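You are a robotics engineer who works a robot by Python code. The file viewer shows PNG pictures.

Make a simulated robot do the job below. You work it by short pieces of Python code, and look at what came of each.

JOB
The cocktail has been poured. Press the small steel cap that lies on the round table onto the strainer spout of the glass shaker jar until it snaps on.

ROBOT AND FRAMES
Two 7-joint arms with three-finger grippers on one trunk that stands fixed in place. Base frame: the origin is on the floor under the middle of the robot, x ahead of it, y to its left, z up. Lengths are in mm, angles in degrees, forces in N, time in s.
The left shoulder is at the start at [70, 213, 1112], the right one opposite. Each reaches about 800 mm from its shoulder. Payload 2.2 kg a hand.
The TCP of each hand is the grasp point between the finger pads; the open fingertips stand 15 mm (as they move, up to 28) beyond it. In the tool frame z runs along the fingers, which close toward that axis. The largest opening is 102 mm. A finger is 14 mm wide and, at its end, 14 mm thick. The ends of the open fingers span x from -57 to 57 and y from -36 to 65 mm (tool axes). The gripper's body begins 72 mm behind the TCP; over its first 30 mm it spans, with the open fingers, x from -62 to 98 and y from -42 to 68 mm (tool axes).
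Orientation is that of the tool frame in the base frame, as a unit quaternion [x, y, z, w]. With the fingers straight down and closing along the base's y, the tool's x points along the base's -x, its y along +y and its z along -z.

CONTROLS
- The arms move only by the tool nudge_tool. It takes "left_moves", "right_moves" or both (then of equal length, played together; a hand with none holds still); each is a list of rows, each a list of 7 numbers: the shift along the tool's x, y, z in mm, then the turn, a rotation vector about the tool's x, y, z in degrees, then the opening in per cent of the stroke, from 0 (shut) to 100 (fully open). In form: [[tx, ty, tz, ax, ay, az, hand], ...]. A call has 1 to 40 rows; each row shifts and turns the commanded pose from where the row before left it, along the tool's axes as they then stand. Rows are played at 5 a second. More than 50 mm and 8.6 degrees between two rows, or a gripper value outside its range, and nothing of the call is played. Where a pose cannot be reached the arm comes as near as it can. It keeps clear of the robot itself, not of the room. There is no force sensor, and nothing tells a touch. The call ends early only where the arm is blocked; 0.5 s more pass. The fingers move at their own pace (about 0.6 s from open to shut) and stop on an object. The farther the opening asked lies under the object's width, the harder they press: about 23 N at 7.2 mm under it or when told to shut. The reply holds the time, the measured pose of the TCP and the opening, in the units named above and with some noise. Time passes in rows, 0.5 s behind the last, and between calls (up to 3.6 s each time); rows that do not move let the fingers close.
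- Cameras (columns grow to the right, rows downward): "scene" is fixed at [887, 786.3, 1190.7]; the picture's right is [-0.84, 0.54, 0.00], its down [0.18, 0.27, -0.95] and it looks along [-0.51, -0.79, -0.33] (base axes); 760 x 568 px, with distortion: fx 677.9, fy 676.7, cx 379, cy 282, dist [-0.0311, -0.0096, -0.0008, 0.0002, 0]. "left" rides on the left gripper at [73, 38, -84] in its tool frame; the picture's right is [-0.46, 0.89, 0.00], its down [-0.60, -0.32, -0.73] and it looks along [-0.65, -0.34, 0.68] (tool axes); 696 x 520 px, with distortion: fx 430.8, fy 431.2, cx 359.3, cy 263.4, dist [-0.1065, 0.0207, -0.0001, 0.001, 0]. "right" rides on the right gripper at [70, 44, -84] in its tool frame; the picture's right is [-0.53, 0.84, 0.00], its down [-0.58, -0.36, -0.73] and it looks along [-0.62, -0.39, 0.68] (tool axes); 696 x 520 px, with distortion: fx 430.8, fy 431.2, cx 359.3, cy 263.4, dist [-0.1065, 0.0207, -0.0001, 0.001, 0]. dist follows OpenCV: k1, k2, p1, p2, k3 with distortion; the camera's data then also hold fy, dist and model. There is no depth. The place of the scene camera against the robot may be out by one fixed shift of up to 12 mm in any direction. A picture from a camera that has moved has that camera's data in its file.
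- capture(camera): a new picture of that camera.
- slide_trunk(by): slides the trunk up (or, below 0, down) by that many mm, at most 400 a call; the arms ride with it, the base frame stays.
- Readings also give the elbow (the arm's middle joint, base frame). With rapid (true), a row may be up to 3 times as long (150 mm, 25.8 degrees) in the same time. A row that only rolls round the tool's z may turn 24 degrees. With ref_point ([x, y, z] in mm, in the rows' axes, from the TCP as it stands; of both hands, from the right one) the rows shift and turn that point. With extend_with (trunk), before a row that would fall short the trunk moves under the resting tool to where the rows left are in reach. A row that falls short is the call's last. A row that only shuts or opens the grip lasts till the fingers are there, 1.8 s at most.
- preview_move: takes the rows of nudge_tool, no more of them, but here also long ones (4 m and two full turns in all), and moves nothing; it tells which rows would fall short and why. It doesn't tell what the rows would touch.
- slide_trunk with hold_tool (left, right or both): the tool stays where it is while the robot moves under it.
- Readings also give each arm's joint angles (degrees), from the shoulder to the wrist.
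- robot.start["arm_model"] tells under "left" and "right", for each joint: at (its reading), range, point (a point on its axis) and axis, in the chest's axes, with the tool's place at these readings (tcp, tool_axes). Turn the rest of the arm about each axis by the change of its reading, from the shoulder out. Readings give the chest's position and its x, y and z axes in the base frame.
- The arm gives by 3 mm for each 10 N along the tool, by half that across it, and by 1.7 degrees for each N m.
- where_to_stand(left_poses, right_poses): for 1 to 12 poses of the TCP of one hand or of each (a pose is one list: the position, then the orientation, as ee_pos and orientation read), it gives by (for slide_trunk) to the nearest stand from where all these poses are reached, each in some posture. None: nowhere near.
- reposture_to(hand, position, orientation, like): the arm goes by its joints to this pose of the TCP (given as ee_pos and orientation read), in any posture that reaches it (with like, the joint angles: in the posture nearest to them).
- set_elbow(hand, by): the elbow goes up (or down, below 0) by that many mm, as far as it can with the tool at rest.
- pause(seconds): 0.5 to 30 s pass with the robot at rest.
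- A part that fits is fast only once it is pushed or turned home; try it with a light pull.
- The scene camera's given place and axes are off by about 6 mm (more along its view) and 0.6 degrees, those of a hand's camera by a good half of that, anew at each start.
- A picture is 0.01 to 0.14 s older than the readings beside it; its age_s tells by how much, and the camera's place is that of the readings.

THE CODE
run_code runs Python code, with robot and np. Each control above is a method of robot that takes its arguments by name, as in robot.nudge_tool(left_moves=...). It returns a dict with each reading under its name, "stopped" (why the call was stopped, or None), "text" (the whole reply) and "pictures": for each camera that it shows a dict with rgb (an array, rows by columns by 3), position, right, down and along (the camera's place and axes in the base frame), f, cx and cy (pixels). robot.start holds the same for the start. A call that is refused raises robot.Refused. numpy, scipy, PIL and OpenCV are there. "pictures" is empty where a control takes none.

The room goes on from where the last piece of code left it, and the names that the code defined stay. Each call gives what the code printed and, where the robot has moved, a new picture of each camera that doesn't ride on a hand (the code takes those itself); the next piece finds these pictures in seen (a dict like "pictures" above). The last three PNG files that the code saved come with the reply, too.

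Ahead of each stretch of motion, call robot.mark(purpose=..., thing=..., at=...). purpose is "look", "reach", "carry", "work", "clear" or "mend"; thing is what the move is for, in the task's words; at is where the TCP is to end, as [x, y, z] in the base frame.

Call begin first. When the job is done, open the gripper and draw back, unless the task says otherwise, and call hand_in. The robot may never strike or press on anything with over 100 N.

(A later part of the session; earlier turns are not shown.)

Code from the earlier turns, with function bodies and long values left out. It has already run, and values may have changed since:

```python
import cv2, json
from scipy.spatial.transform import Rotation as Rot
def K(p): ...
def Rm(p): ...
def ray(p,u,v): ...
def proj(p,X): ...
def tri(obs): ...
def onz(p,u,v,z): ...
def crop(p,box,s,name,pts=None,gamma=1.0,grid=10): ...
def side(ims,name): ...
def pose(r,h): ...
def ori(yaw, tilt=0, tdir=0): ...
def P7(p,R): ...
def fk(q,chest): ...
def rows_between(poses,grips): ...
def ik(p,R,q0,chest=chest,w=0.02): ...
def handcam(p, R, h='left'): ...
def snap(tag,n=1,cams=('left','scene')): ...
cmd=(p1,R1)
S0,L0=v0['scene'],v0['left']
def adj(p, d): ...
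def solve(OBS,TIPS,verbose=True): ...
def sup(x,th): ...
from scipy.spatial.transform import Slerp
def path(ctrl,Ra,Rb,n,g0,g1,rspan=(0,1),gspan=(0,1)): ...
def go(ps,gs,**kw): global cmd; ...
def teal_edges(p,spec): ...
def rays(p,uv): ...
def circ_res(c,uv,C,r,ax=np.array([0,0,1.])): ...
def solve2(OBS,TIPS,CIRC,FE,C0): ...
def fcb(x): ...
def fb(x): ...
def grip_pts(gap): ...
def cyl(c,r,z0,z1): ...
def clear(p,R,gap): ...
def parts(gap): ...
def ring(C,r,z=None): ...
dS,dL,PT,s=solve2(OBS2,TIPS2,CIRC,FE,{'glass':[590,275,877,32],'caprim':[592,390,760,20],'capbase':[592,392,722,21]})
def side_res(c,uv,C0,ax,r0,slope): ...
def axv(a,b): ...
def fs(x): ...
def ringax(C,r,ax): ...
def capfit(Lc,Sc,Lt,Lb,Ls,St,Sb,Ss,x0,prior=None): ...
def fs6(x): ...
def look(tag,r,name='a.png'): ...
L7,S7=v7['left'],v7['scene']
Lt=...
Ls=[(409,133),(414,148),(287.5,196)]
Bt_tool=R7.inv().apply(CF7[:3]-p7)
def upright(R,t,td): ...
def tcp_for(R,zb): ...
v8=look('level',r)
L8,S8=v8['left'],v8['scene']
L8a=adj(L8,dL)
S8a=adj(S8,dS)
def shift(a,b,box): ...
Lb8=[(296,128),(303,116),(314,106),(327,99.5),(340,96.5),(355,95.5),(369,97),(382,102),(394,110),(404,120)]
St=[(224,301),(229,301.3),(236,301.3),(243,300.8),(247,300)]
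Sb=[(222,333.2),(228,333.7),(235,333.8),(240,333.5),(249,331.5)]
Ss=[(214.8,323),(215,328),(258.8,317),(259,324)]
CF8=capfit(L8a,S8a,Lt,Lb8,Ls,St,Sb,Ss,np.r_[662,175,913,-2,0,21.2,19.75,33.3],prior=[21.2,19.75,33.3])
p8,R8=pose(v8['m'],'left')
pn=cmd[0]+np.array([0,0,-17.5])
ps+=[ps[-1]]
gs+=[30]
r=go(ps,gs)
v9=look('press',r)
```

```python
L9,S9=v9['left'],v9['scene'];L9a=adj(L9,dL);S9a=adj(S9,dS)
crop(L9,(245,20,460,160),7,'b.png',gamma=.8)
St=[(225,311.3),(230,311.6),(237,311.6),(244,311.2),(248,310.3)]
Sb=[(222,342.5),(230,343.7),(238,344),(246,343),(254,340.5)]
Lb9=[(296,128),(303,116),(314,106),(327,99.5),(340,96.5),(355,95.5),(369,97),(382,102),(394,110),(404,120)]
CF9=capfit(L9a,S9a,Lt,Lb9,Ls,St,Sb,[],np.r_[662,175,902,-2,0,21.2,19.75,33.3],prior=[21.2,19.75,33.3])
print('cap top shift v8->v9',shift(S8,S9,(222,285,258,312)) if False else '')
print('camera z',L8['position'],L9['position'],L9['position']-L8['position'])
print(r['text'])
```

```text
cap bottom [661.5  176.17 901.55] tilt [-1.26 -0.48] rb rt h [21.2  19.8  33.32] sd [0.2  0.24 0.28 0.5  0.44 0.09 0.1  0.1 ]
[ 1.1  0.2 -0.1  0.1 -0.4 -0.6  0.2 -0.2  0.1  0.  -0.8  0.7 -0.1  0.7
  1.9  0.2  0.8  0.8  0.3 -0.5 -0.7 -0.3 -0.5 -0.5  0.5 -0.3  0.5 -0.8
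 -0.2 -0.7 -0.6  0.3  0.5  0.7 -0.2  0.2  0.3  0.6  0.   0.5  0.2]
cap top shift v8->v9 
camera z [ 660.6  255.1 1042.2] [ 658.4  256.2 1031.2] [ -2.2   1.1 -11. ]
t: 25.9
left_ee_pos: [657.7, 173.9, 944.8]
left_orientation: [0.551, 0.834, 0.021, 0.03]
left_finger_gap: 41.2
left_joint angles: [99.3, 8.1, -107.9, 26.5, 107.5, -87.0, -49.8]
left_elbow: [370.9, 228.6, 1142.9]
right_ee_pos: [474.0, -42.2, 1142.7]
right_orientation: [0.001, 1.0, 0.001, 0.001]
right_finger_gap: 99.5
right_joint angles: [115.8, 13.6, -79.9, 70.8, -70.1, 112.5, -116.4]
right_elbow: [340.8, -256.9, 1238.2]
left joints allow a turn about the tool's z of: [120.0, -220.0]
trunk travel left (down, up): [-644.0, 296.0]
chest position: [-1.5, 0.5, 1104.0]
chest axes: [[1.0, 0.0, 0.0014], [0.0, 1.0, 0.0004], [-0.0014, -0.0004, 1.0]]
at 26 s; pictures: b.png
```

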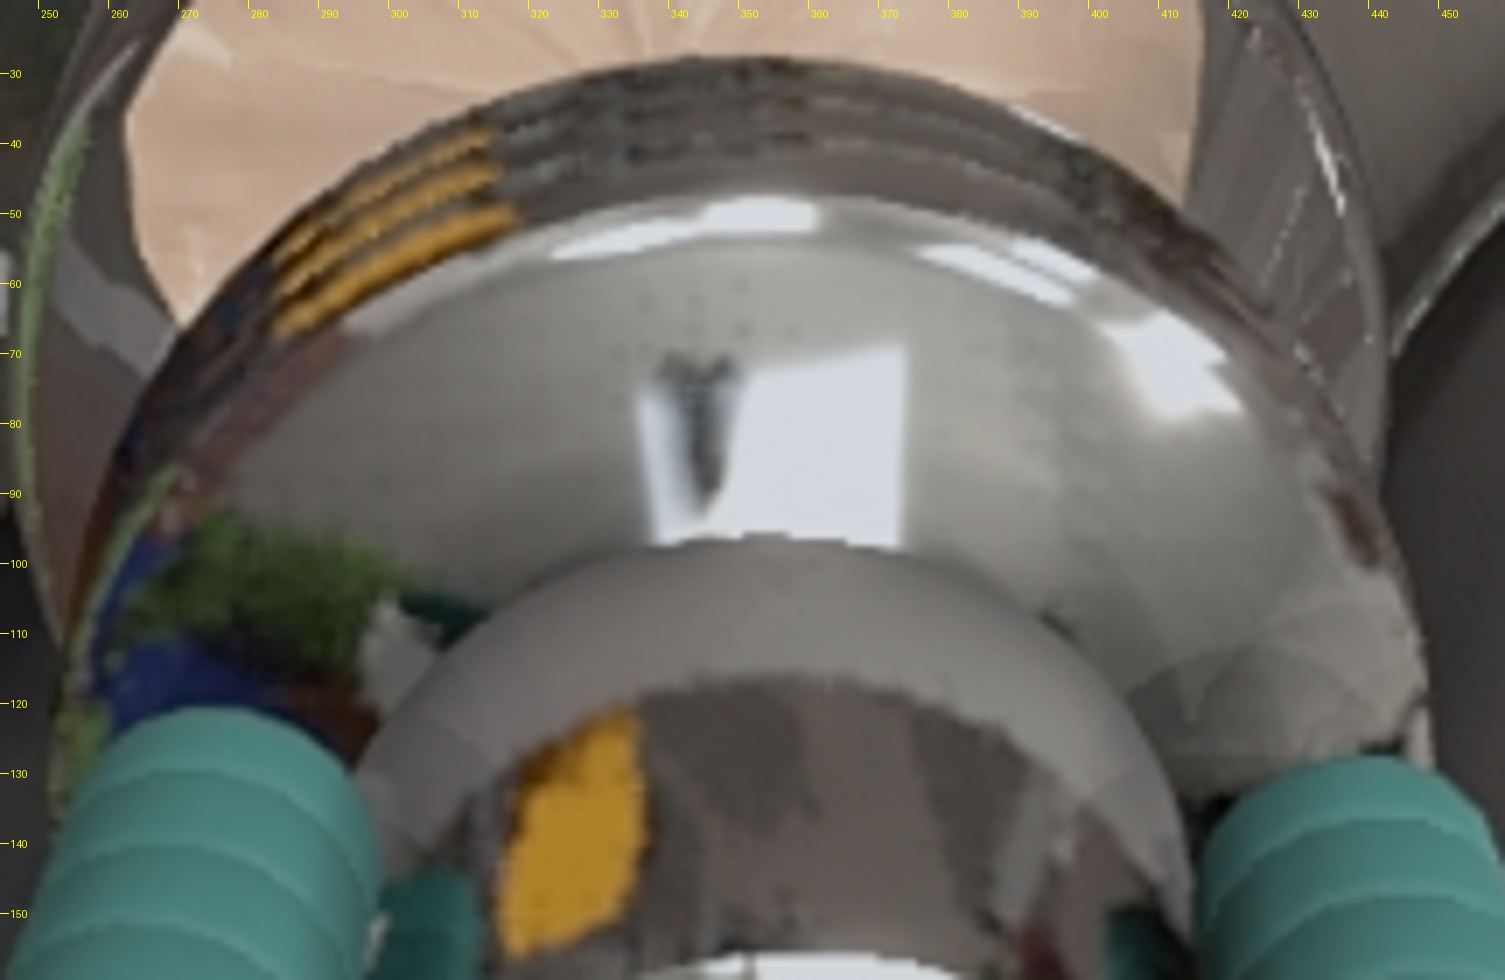

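```python
print(cmd[0])
pn=np.array([cmd[0][0],cmd[0][1],949.8])
ps,gs=path([cmd[0],pn],cmd[1],cmd[1],4,30,30)
robot.mark(purpose='work',thing='light pull on the small steel cap to try the snap',at=pn.round(1).tolist())
r=go(ps,gs)
v10=look('pull',r)
for nm,box in {'lid':(200,353,278,378),'jar':(200,400,295,500)}.items():print(nm,shift(S0,v10['scene'],box))
print('camera move since press',v10['left']['position']-L9['position'])
side([crop(S9,(200,285,275,380),10,None,gamma=.6,grid=5),crop(v10['scene'],(200,285,275,380),10,None,gamma=.6,grid=5)],'c.png')
crop(v10['left'],(245,20,460,160),7,'b.png',gamma=.8)
```

```text
[659.78185757 174.26614375 940.38822673]
stopped None t 27.5 pos [659.9 173.3 948.2] err [ 0.1 -1.  -1.6] rot err [0.04 0.14 0.08] gap 41.2 q [99.5, 7.7, -107.5, 25.4, 107.2, -87.6, -50.4] elbow [369.1, 225.7, 1143.9] chest [0.2, 0.2, 1105.2]
lid [-0.39  0.23]
jar [-0.5   0.75]
camera move since press [1.2 0.6 3.1]
at 28 s; pictures: scene, a.png, c.png, b.png
```

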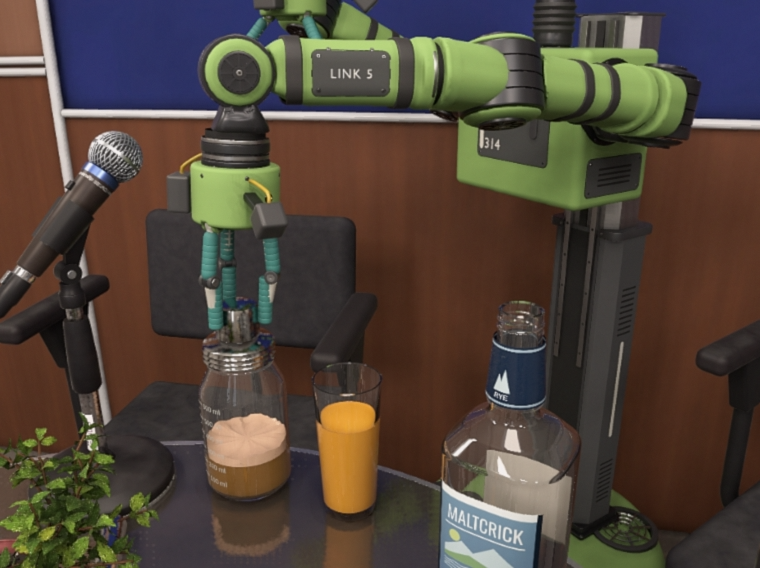

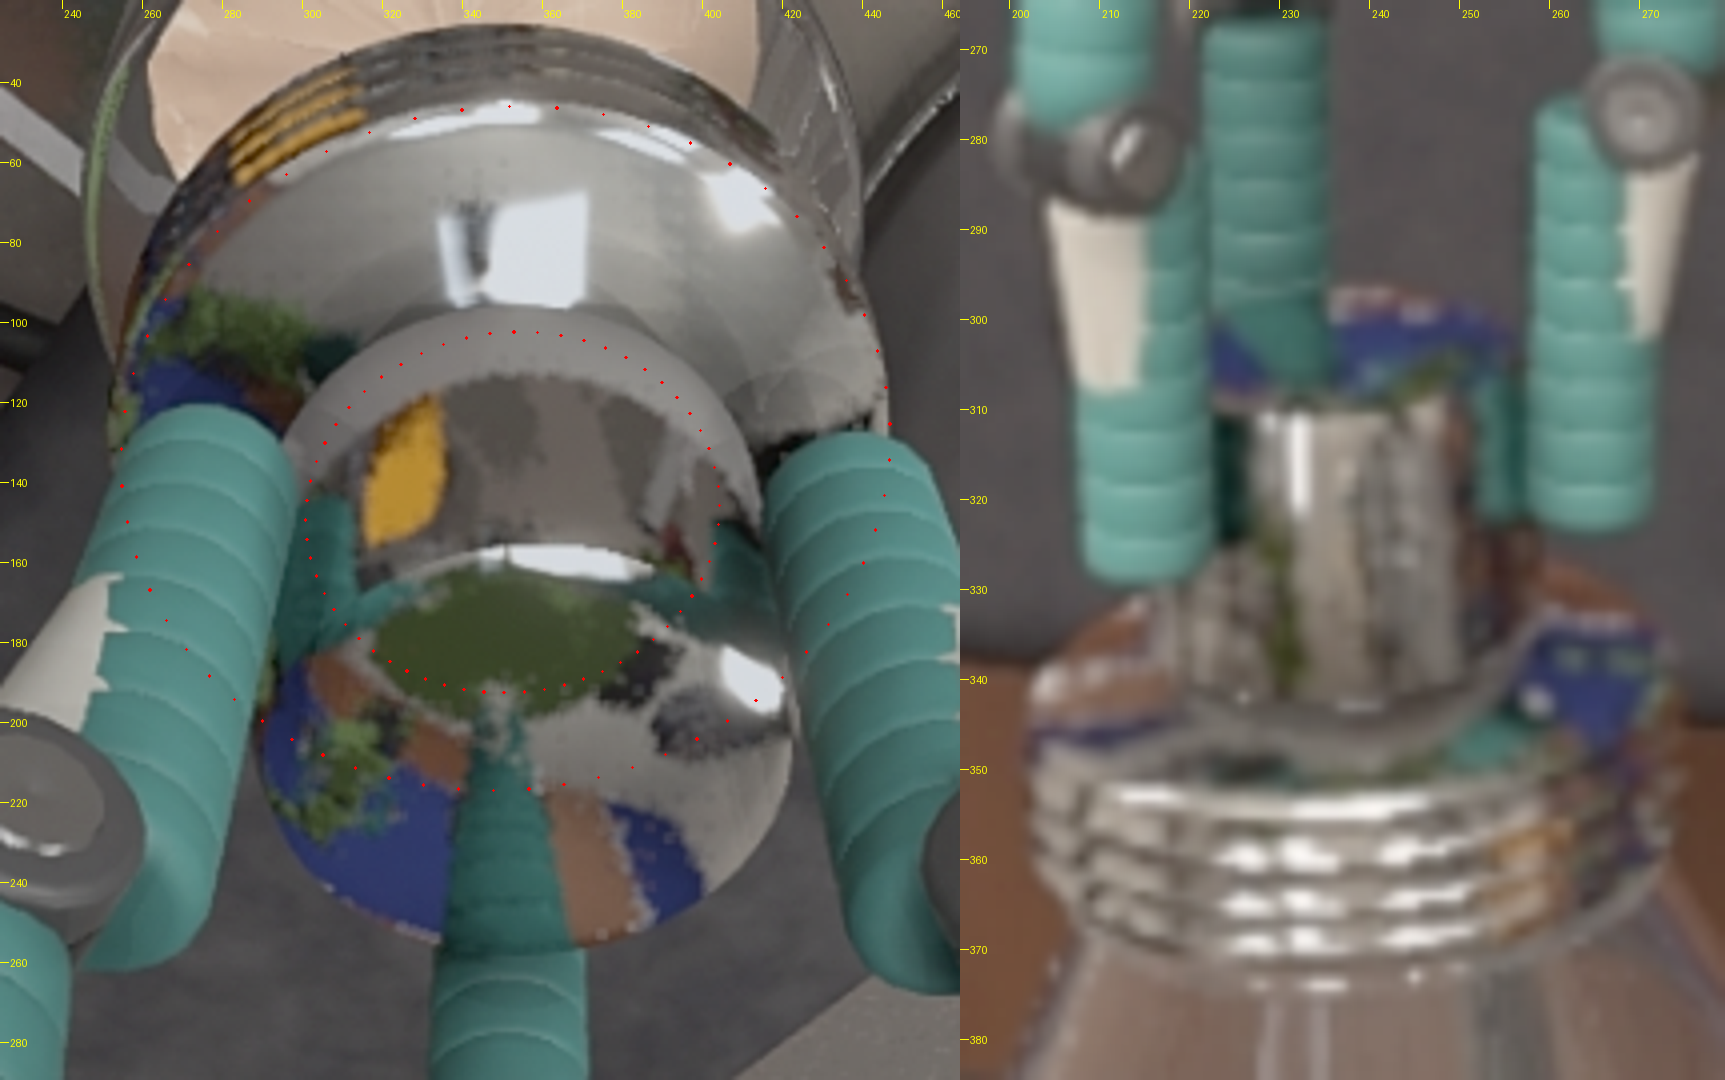

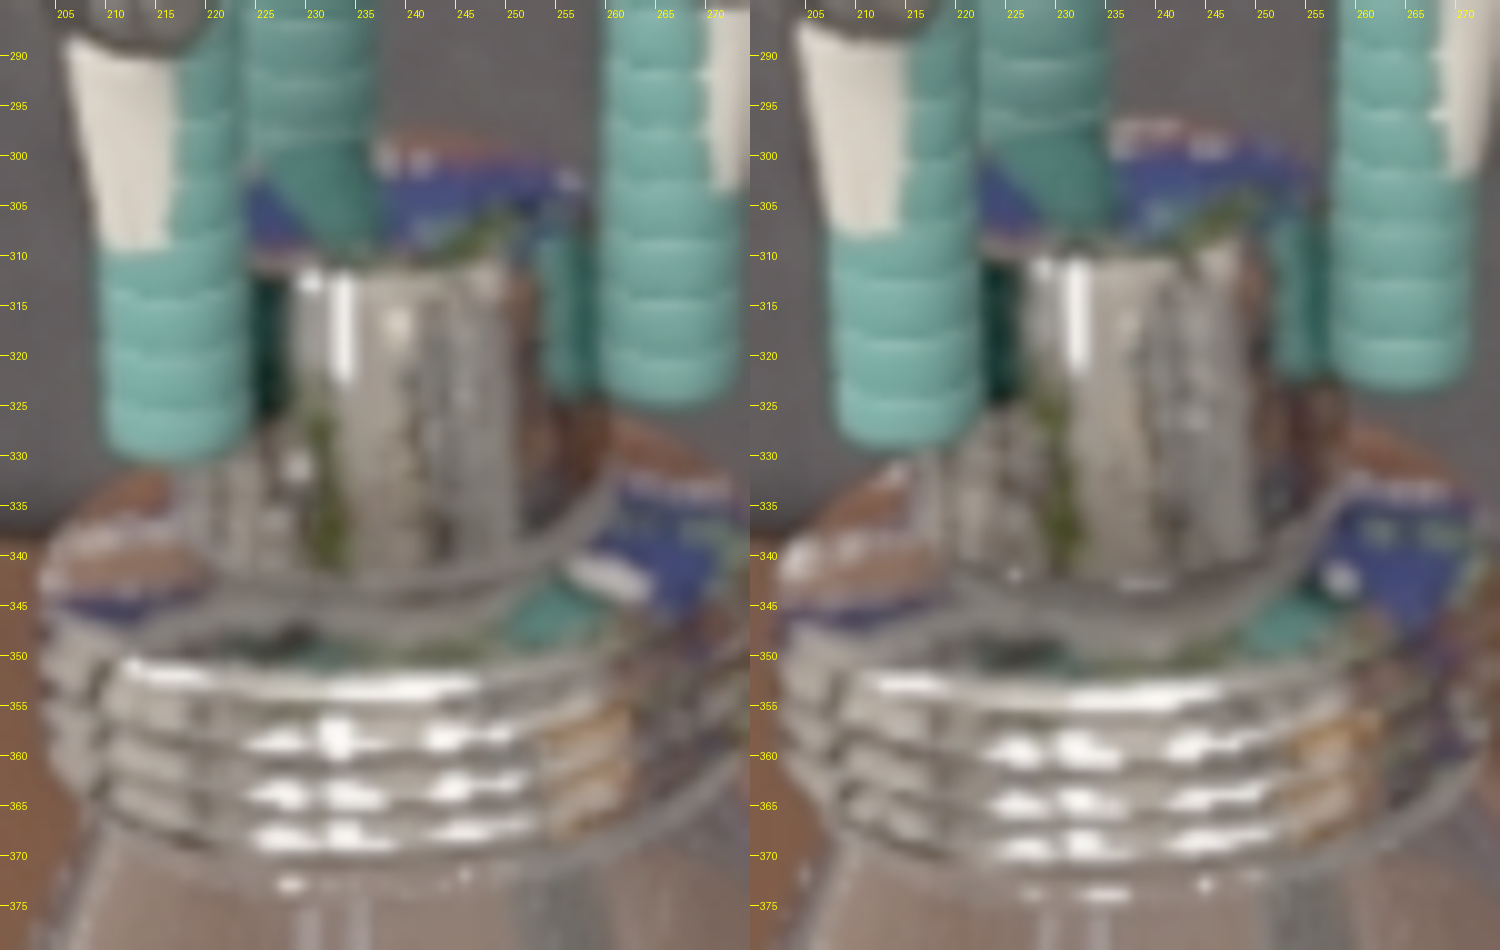

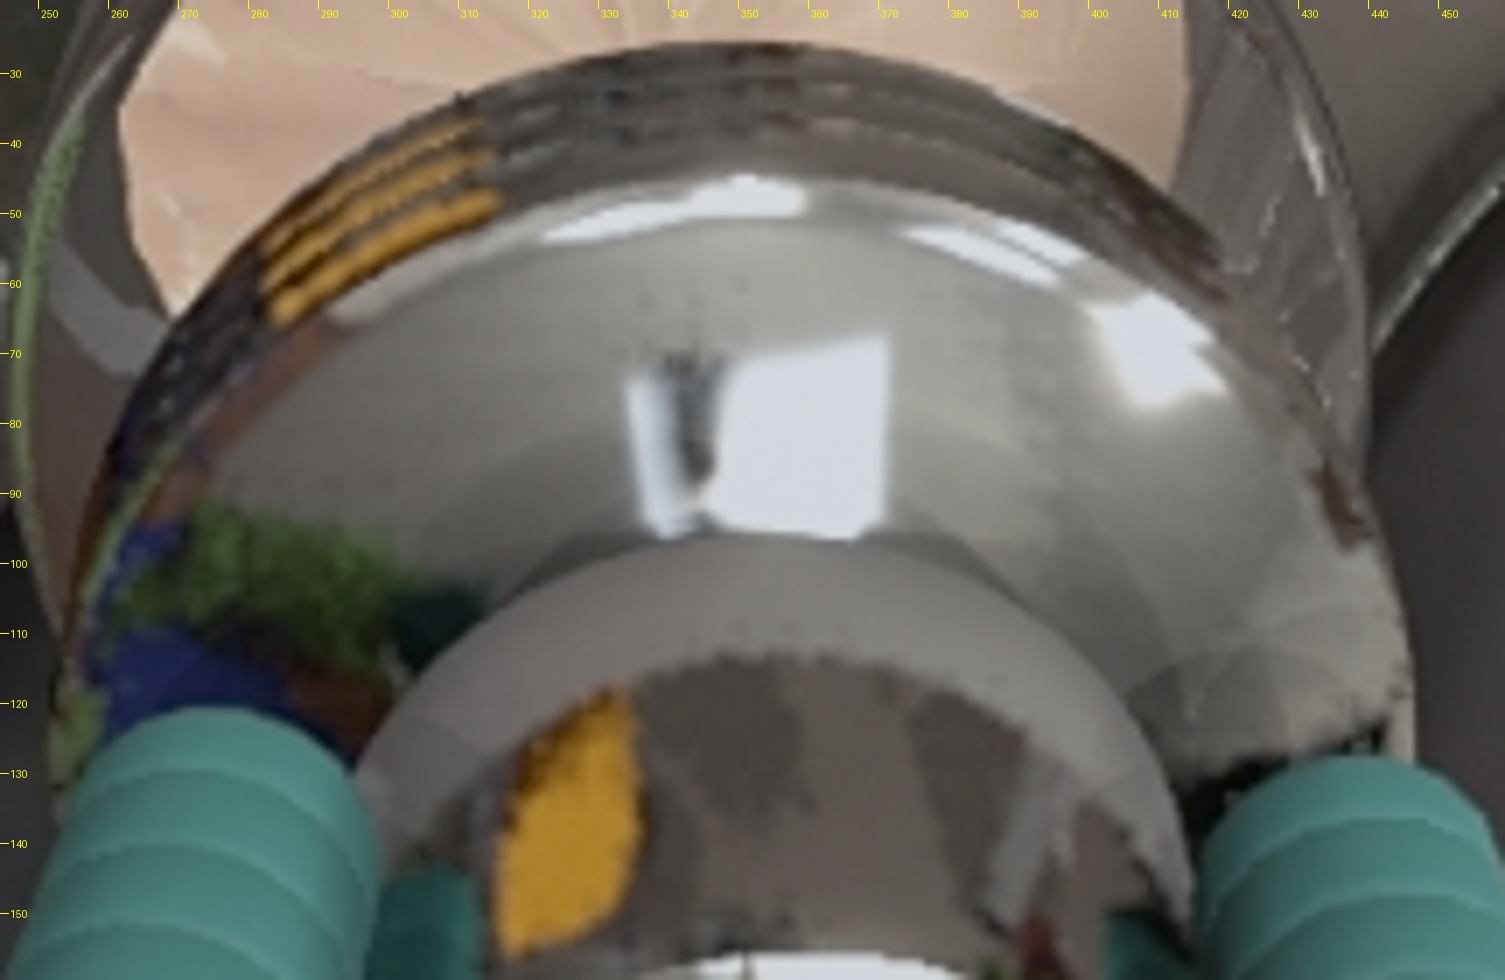

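```python
Ra=cmd[1];Rb=upright(Ra,3.7,181);sl=Slerp([0,1],Rot.concatenate([Ra,Rb]))
b0=cmd[0]+Ra.apply(Bt_tool)
ps=[cmd]
for u,dz in [(.4,.7),(.9,2.2),(1,4.8),(1,8),(1,11.5),(1,14.5),(1,16.7),(1,17.8),(1,17.8)]:
    R=sl(u);dx=0.17*max(0,dz-3);ps.append((b0+[dx,0,-dz]-R.apply(Bt_tool),R))
w=ps[-1][0]-213.5*Rb.apply([0,0,1]);print(ps[-1][0],'wrist dist',np.linalg.norm(w-[70,213,1104]))
robot.mark(purpose='work',thing='press the small steel cap onto the strainer spout',at=[660.5,174.3,945.0])
r=go(ps,[30]*(len(ps)-1))
v11=look('press2',r)
for nm,box in {'lid':(200,353,278,378),'jar':(200,400,295,500)}.items():print(nm,shift(S0,v11['scene'],box))
print('camera move since first press',v11['left']['position']-L9['position'])
side([crop(S9,(200,285,275,380),10,None,gamma=.6,grid=5),crop(v11['scene'],(200,285,275,380),10,None,gamma=.6,grid=5)],'c.png')
crop(v11['left'],(245,20,460,160),7,'b.png',gamma=.8)
```

```text
[662.85325568 174.33704076 932.03765169] wrist dist 581.8359477935552
stopped None t 29.4 pos [660.3 174.6 943.3] err [-2.6  0.3 11.3] rot err [-0.04 -0.18  0.33] gap 41.2 q [97.3, 3.6, -106.8, 16.2, 106.9, -88.9, -54.9] elbow [369.9, 205.0, 1136.4] chest [-0.9, -0.9, 1104.1]
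lid [-0.6   0.36]
jar [-0.5   0.85]
camera move since first press [ 3.9 -0.1 -1.6]
at 29 s; pictures: scene, a.png, c.png, b.png
```

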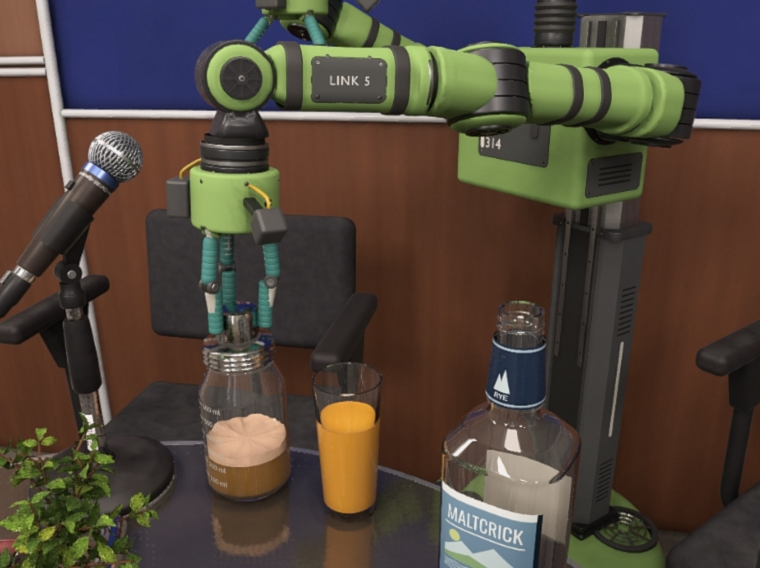

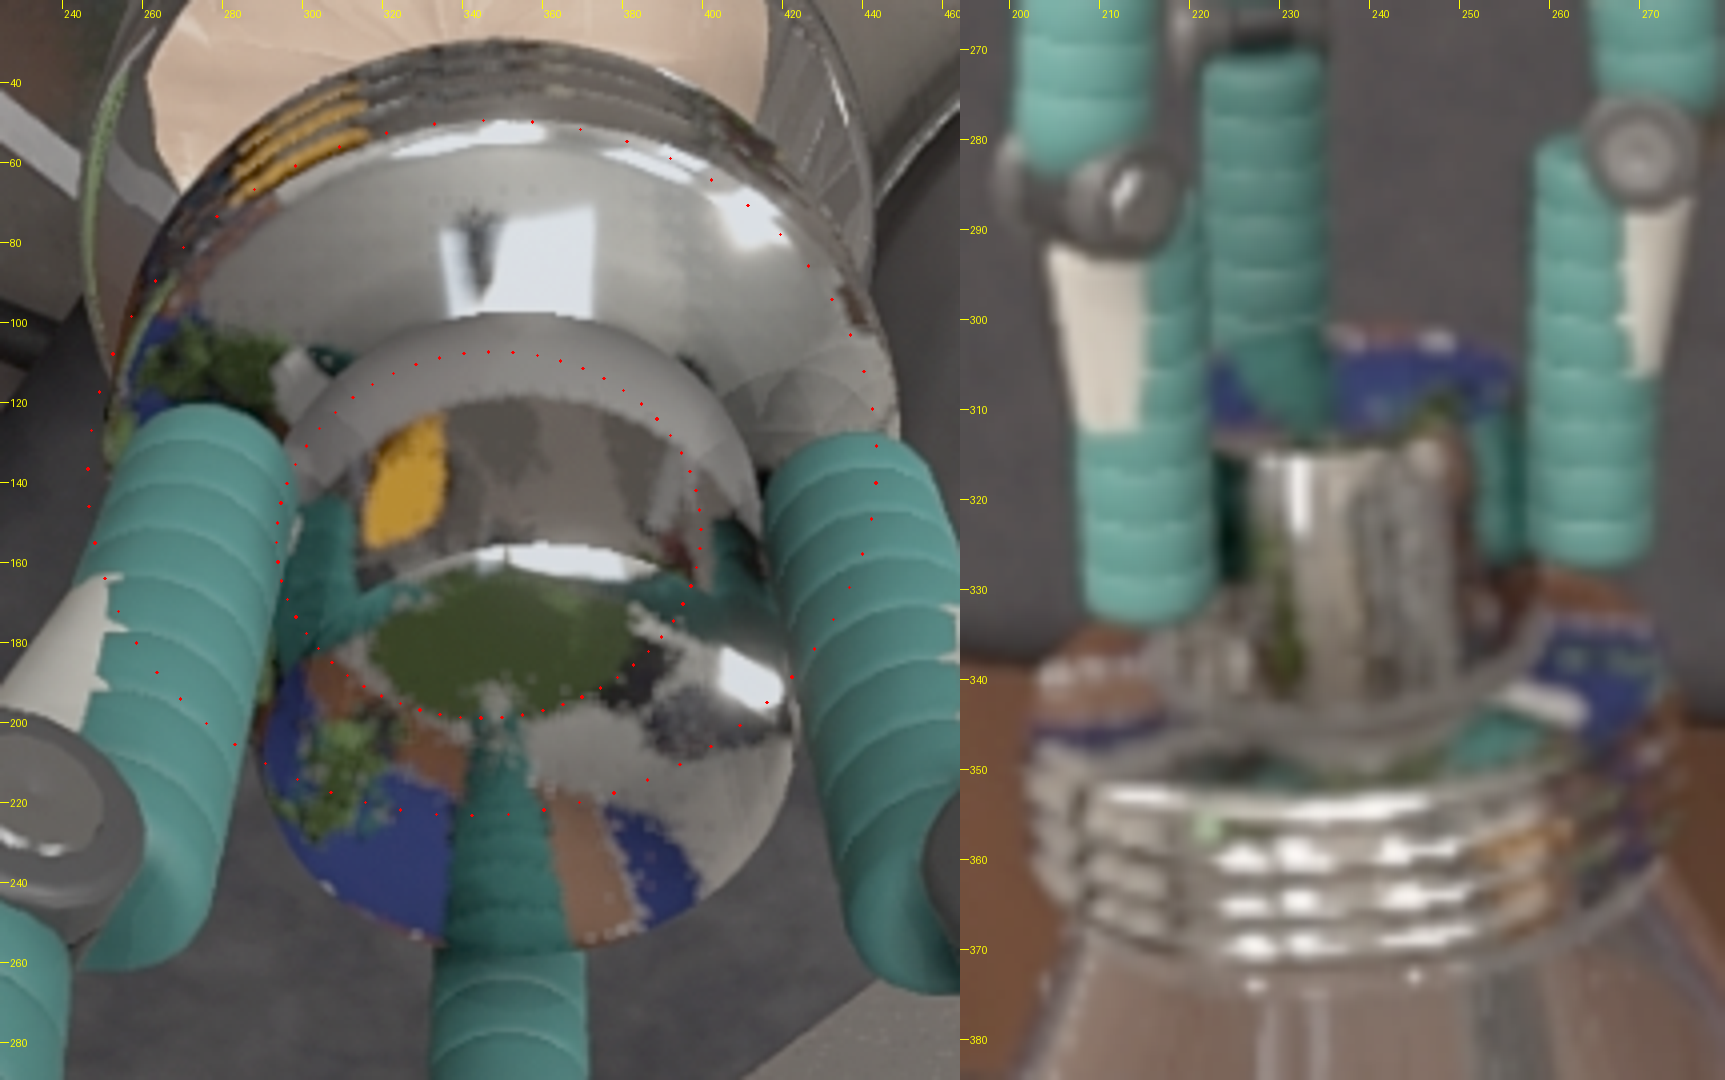

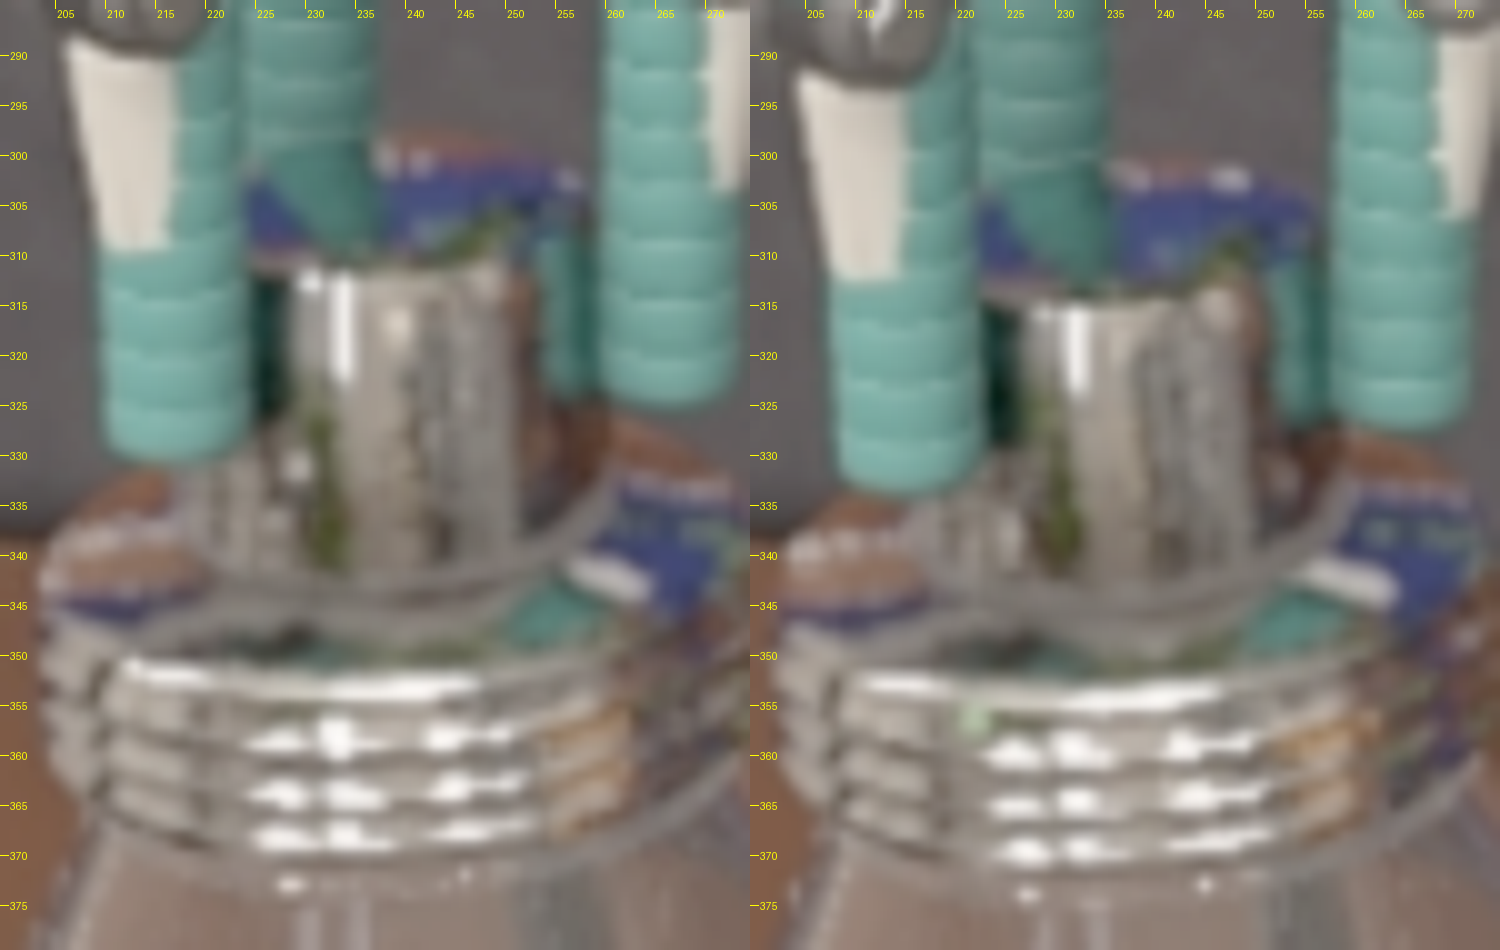

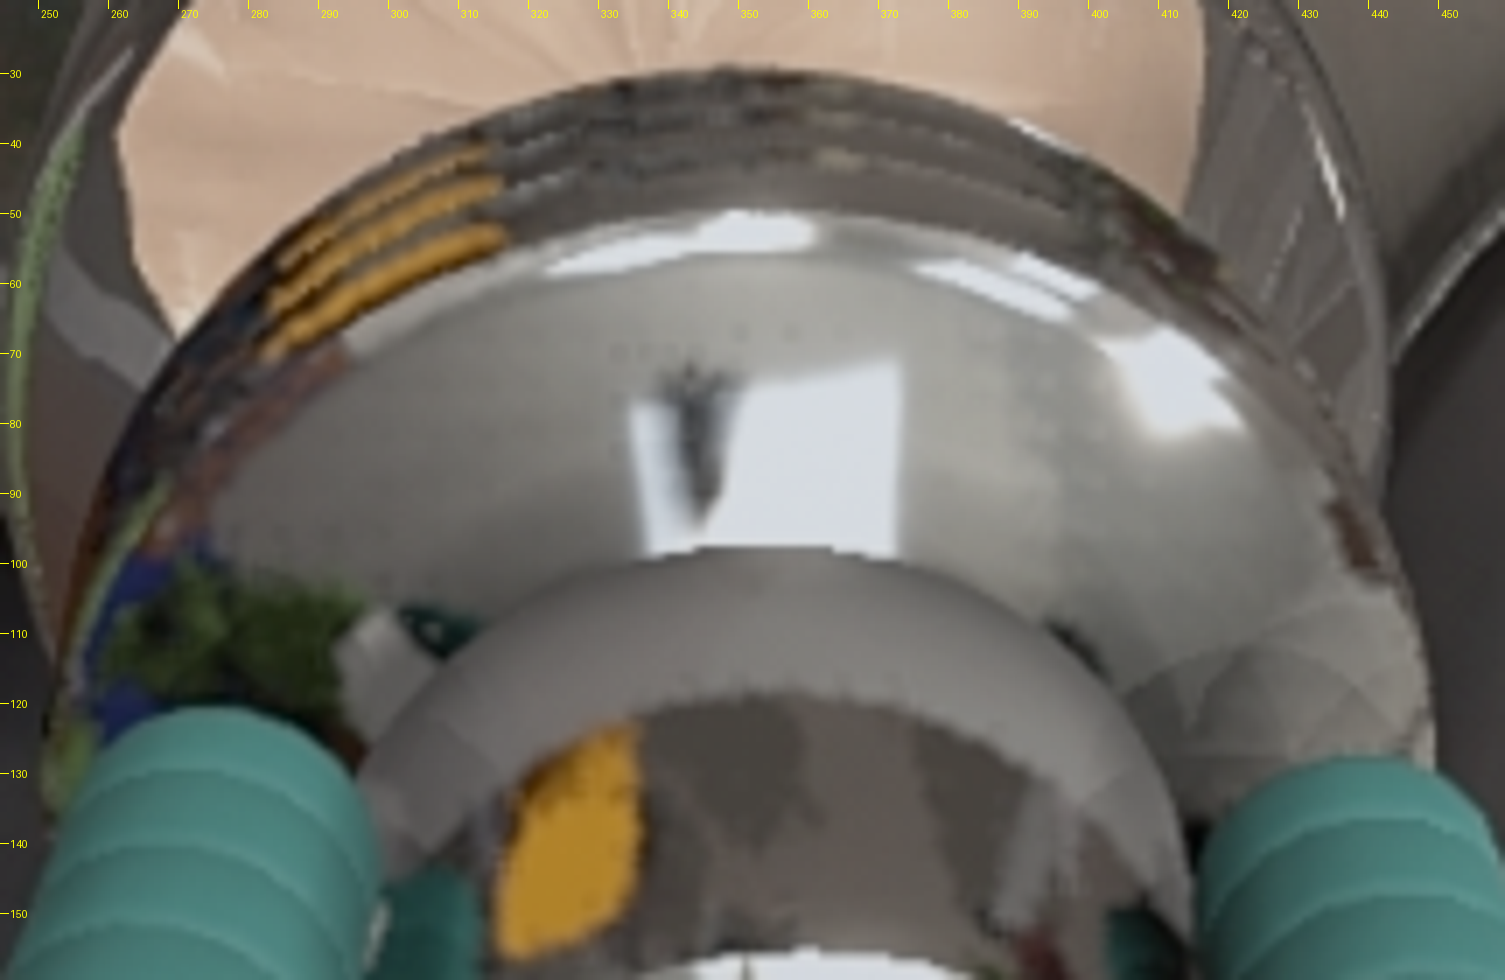

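```python
pa=cmd[0].copy();pn=np.array([pa[0]-2.5,pa[1],948.8]);pm=np.array([pn[0],pn[1],944.6])
ps=[cmd]+[(pa+(pm-pa)*u,cmd[1]) for u in (.15,.5,.85)]+[(pm+[0,0,1.5],cmd[1]),(pn-[0,0,.6],cmd[1]),(pn,cmd[1])]
robot.mark(purpose='work',thing='light pull on the small steel cap to try the snap',at=pn.round(1).tolist())
r=go(ps,[30]*(len(ps)-1))
v12=look('pull2',r)
for nm,box in {'lid':(200,353,278,378),'jar':(200,400,295,500)}.items():print(nm,shift(S0,v12['scene'],box))
print('camera move since press',v12['left']['position']-v11['left']['position'])
print('lid in hand camera vs press2',shift(v11['left'],v12['left'],(290,22,410,62)),' first pull vs first press',shift(L9,v10['left'],(290,22,410,62)),' press2 vs first press',shift(L9,v11['left'],(290,22,410,62)))
side([crop(v11['scene'],(200,285,275,380),10,None,gamma=.6,grid=5),crop(v12['scene'],(200,285,275,380),10,None,gamma=.6,grid=5)],'c.png')
crop(v12['left'],(245,20,460,160),7,'b.png',gamma=.8)
```

```text
stopped None t 31.0 pos [659.4 173.6 949.5] err [-1.  -0.7  0.7] rot err [0.06 0.17 0.24] gap 41.2 q [98.6, 5.8, -106.3, 21.1, 106.4, -89.0, -52.6] elbow [370.5, 219.2, 1140.3] chest [-0.6, -0.5, 1104.4]
lid [-0.27 -0.17]
jar [-0.32  0.7 ]
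camera move since press [-0.9  0.6  3.1]
lid in hand camera vs press2 [ 0.31 -3.72]  first pull vs first press [-1.4  -2.25]  press2 vs first press [-0.4  2. ]
at 31 s; pictures: scene, a.png, c.png, b.png
```

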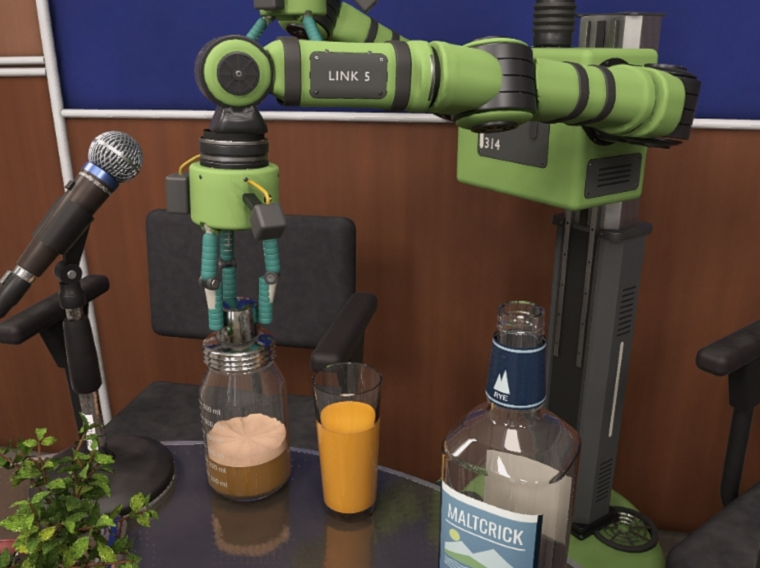

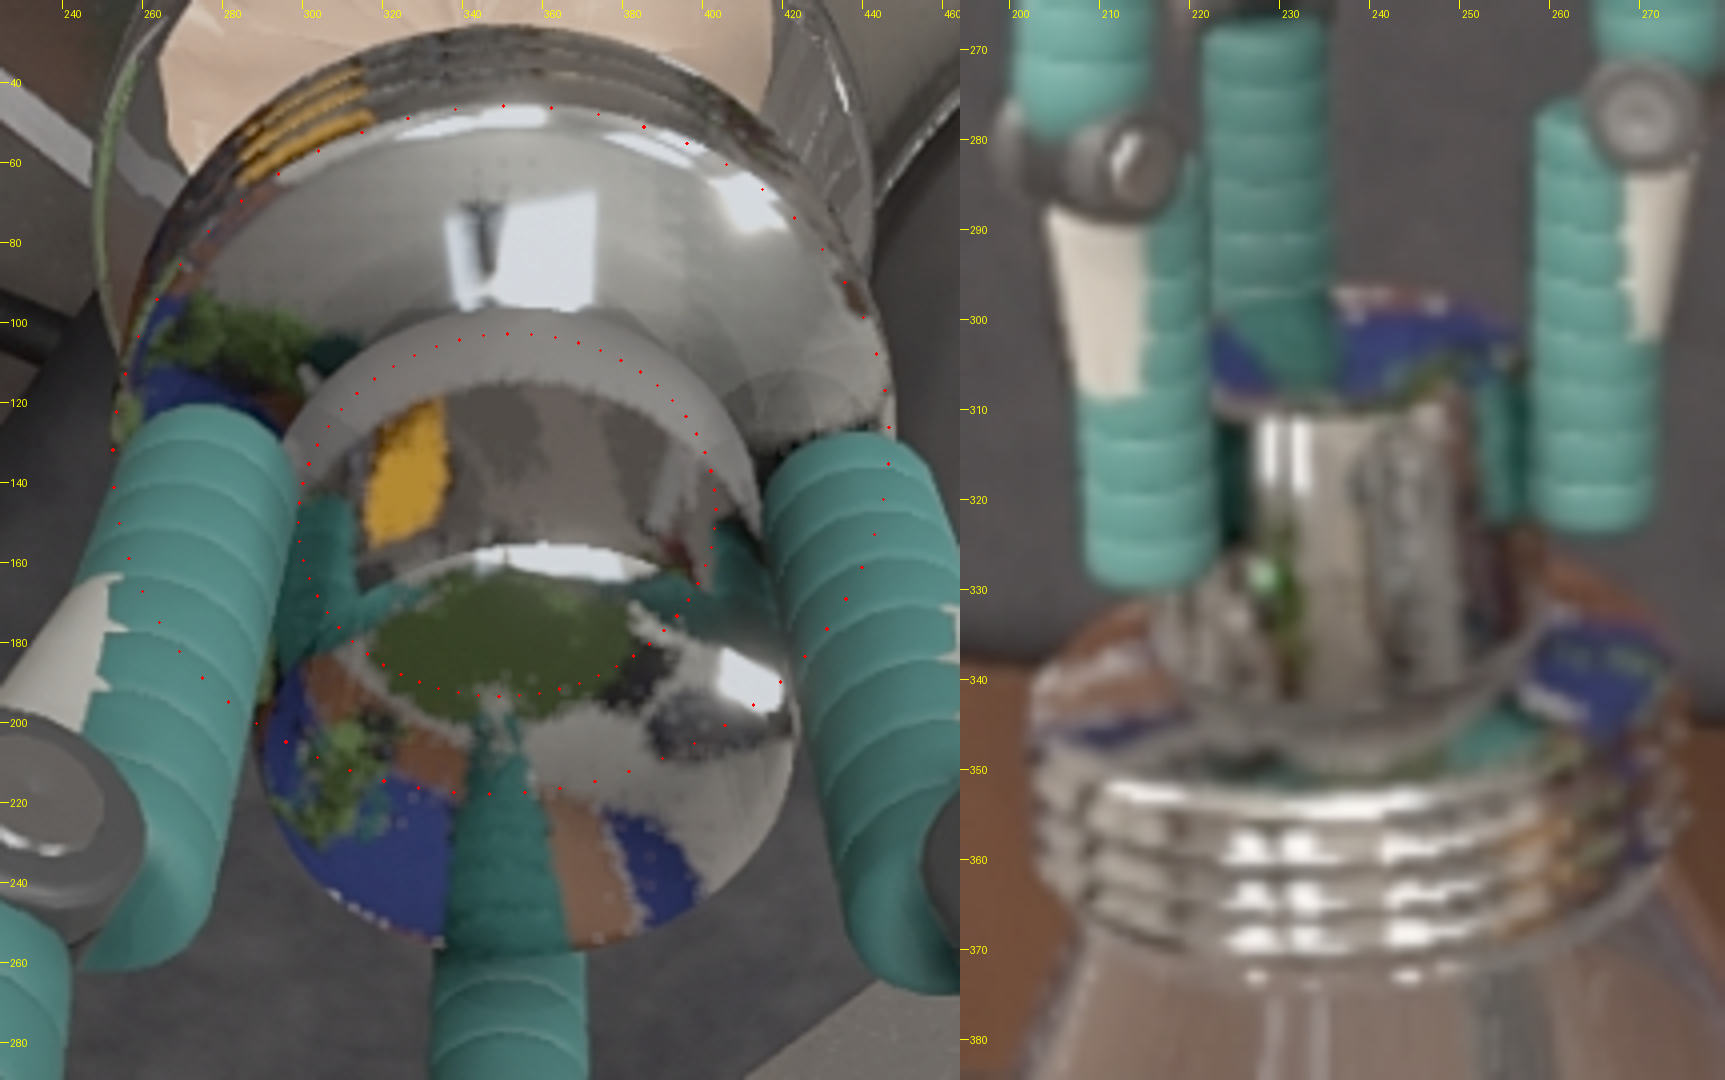

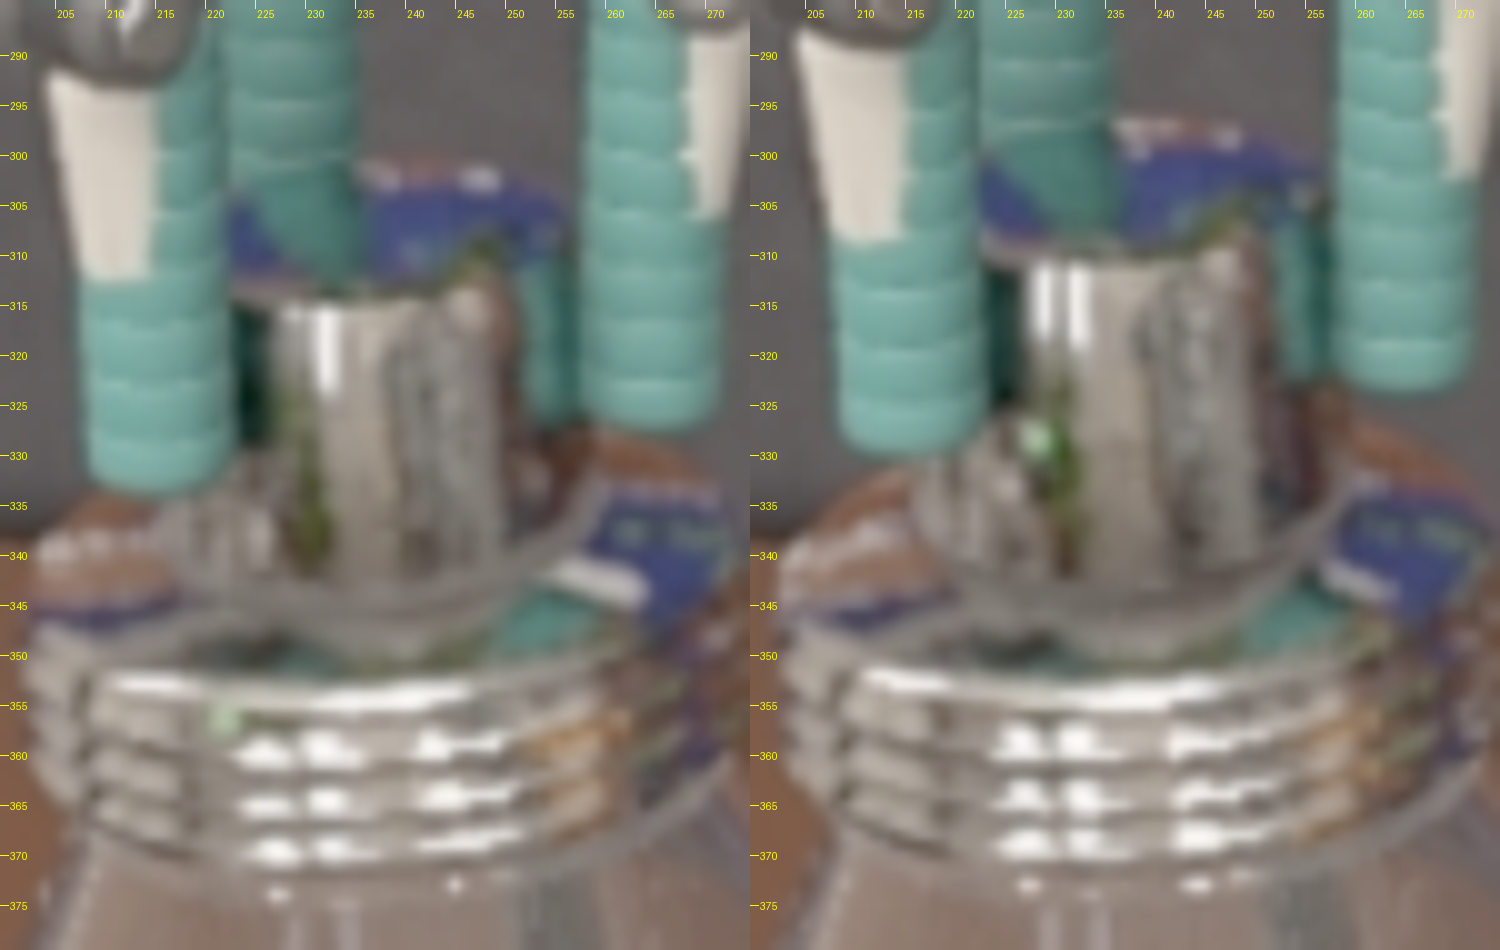

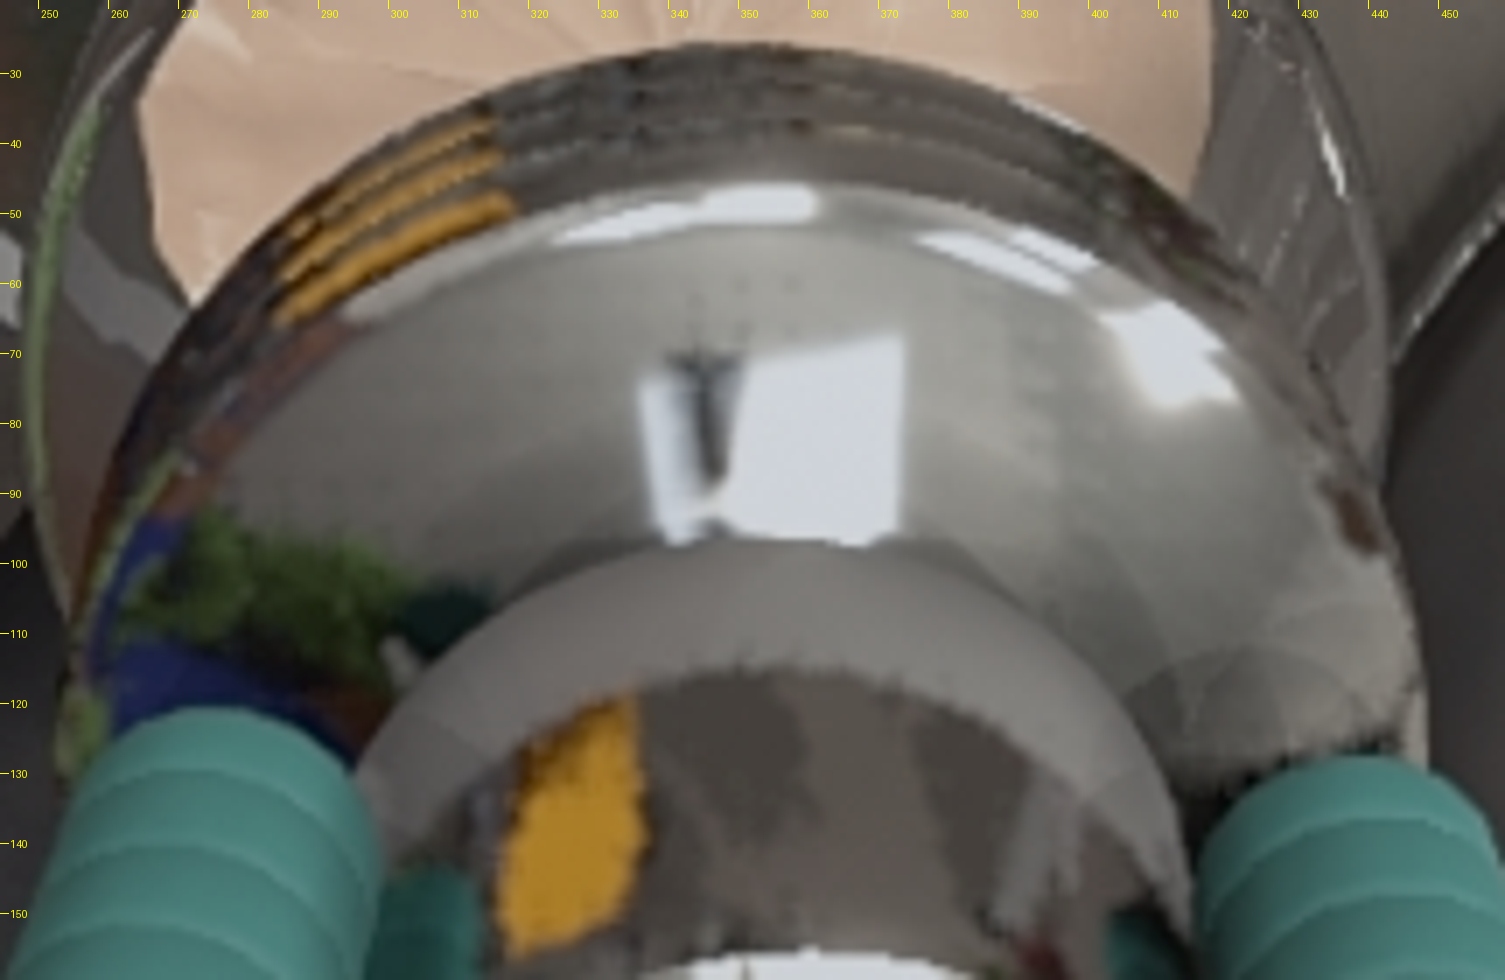

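```python
pn=cmd[0]+[0,0,5.0]
ps,gs=path([cmd[0],pn],cmd[1],cmd[1],3,30,30)
robot.mark(purpose='work',thing='light pull on the small steel cap to try the snap',at=pn.round(1).tolist())
r=go(ps,gs)
v13=look('pull3',r)
for nm,box in {'lid':(200,353,278,378),'jar':(200,400,295,500)}.items():print(nm,shift(S0,v13['scene'],box),shift(v12['scene'],v13['scene'],box))
print('camera move',v13['left']['position']-v12['left']['position'])
print('lid in hand camera vs v12',shift(v12['left'],v13['left'],(290,15,410,62)))
side([crop(v12['scene'],(200,285,275,380),10,None,gamma=.6,grid=5),crop(v13['scene'],(200,285,275,380),10,None,gamma=.6,grid=5)],'c.png')
```

```text
stopped None t 32.3 pos [659.8 175.2 954.7] err [-0.6  0.9  0.9] rot err [0.06 0.17 0.24] gap 41.2 q [99.0, 5.8, -106.1, 20.9, 106.4, -89.6, -52.7] elbow [372.5, 217.4, 1141.7] chest [-0.7, -0.6, 1104.4]
lid [ 0.18 -0.13] [0.45 0.02]
jar [-0.22  0.63] [ 0.08 -0.07]
camera move [-0.1  1.   5.6]
lid in hand camera vs v12 [-0.39 -4.45]
at 32 s; pictures: scene, a.png, c.png
```

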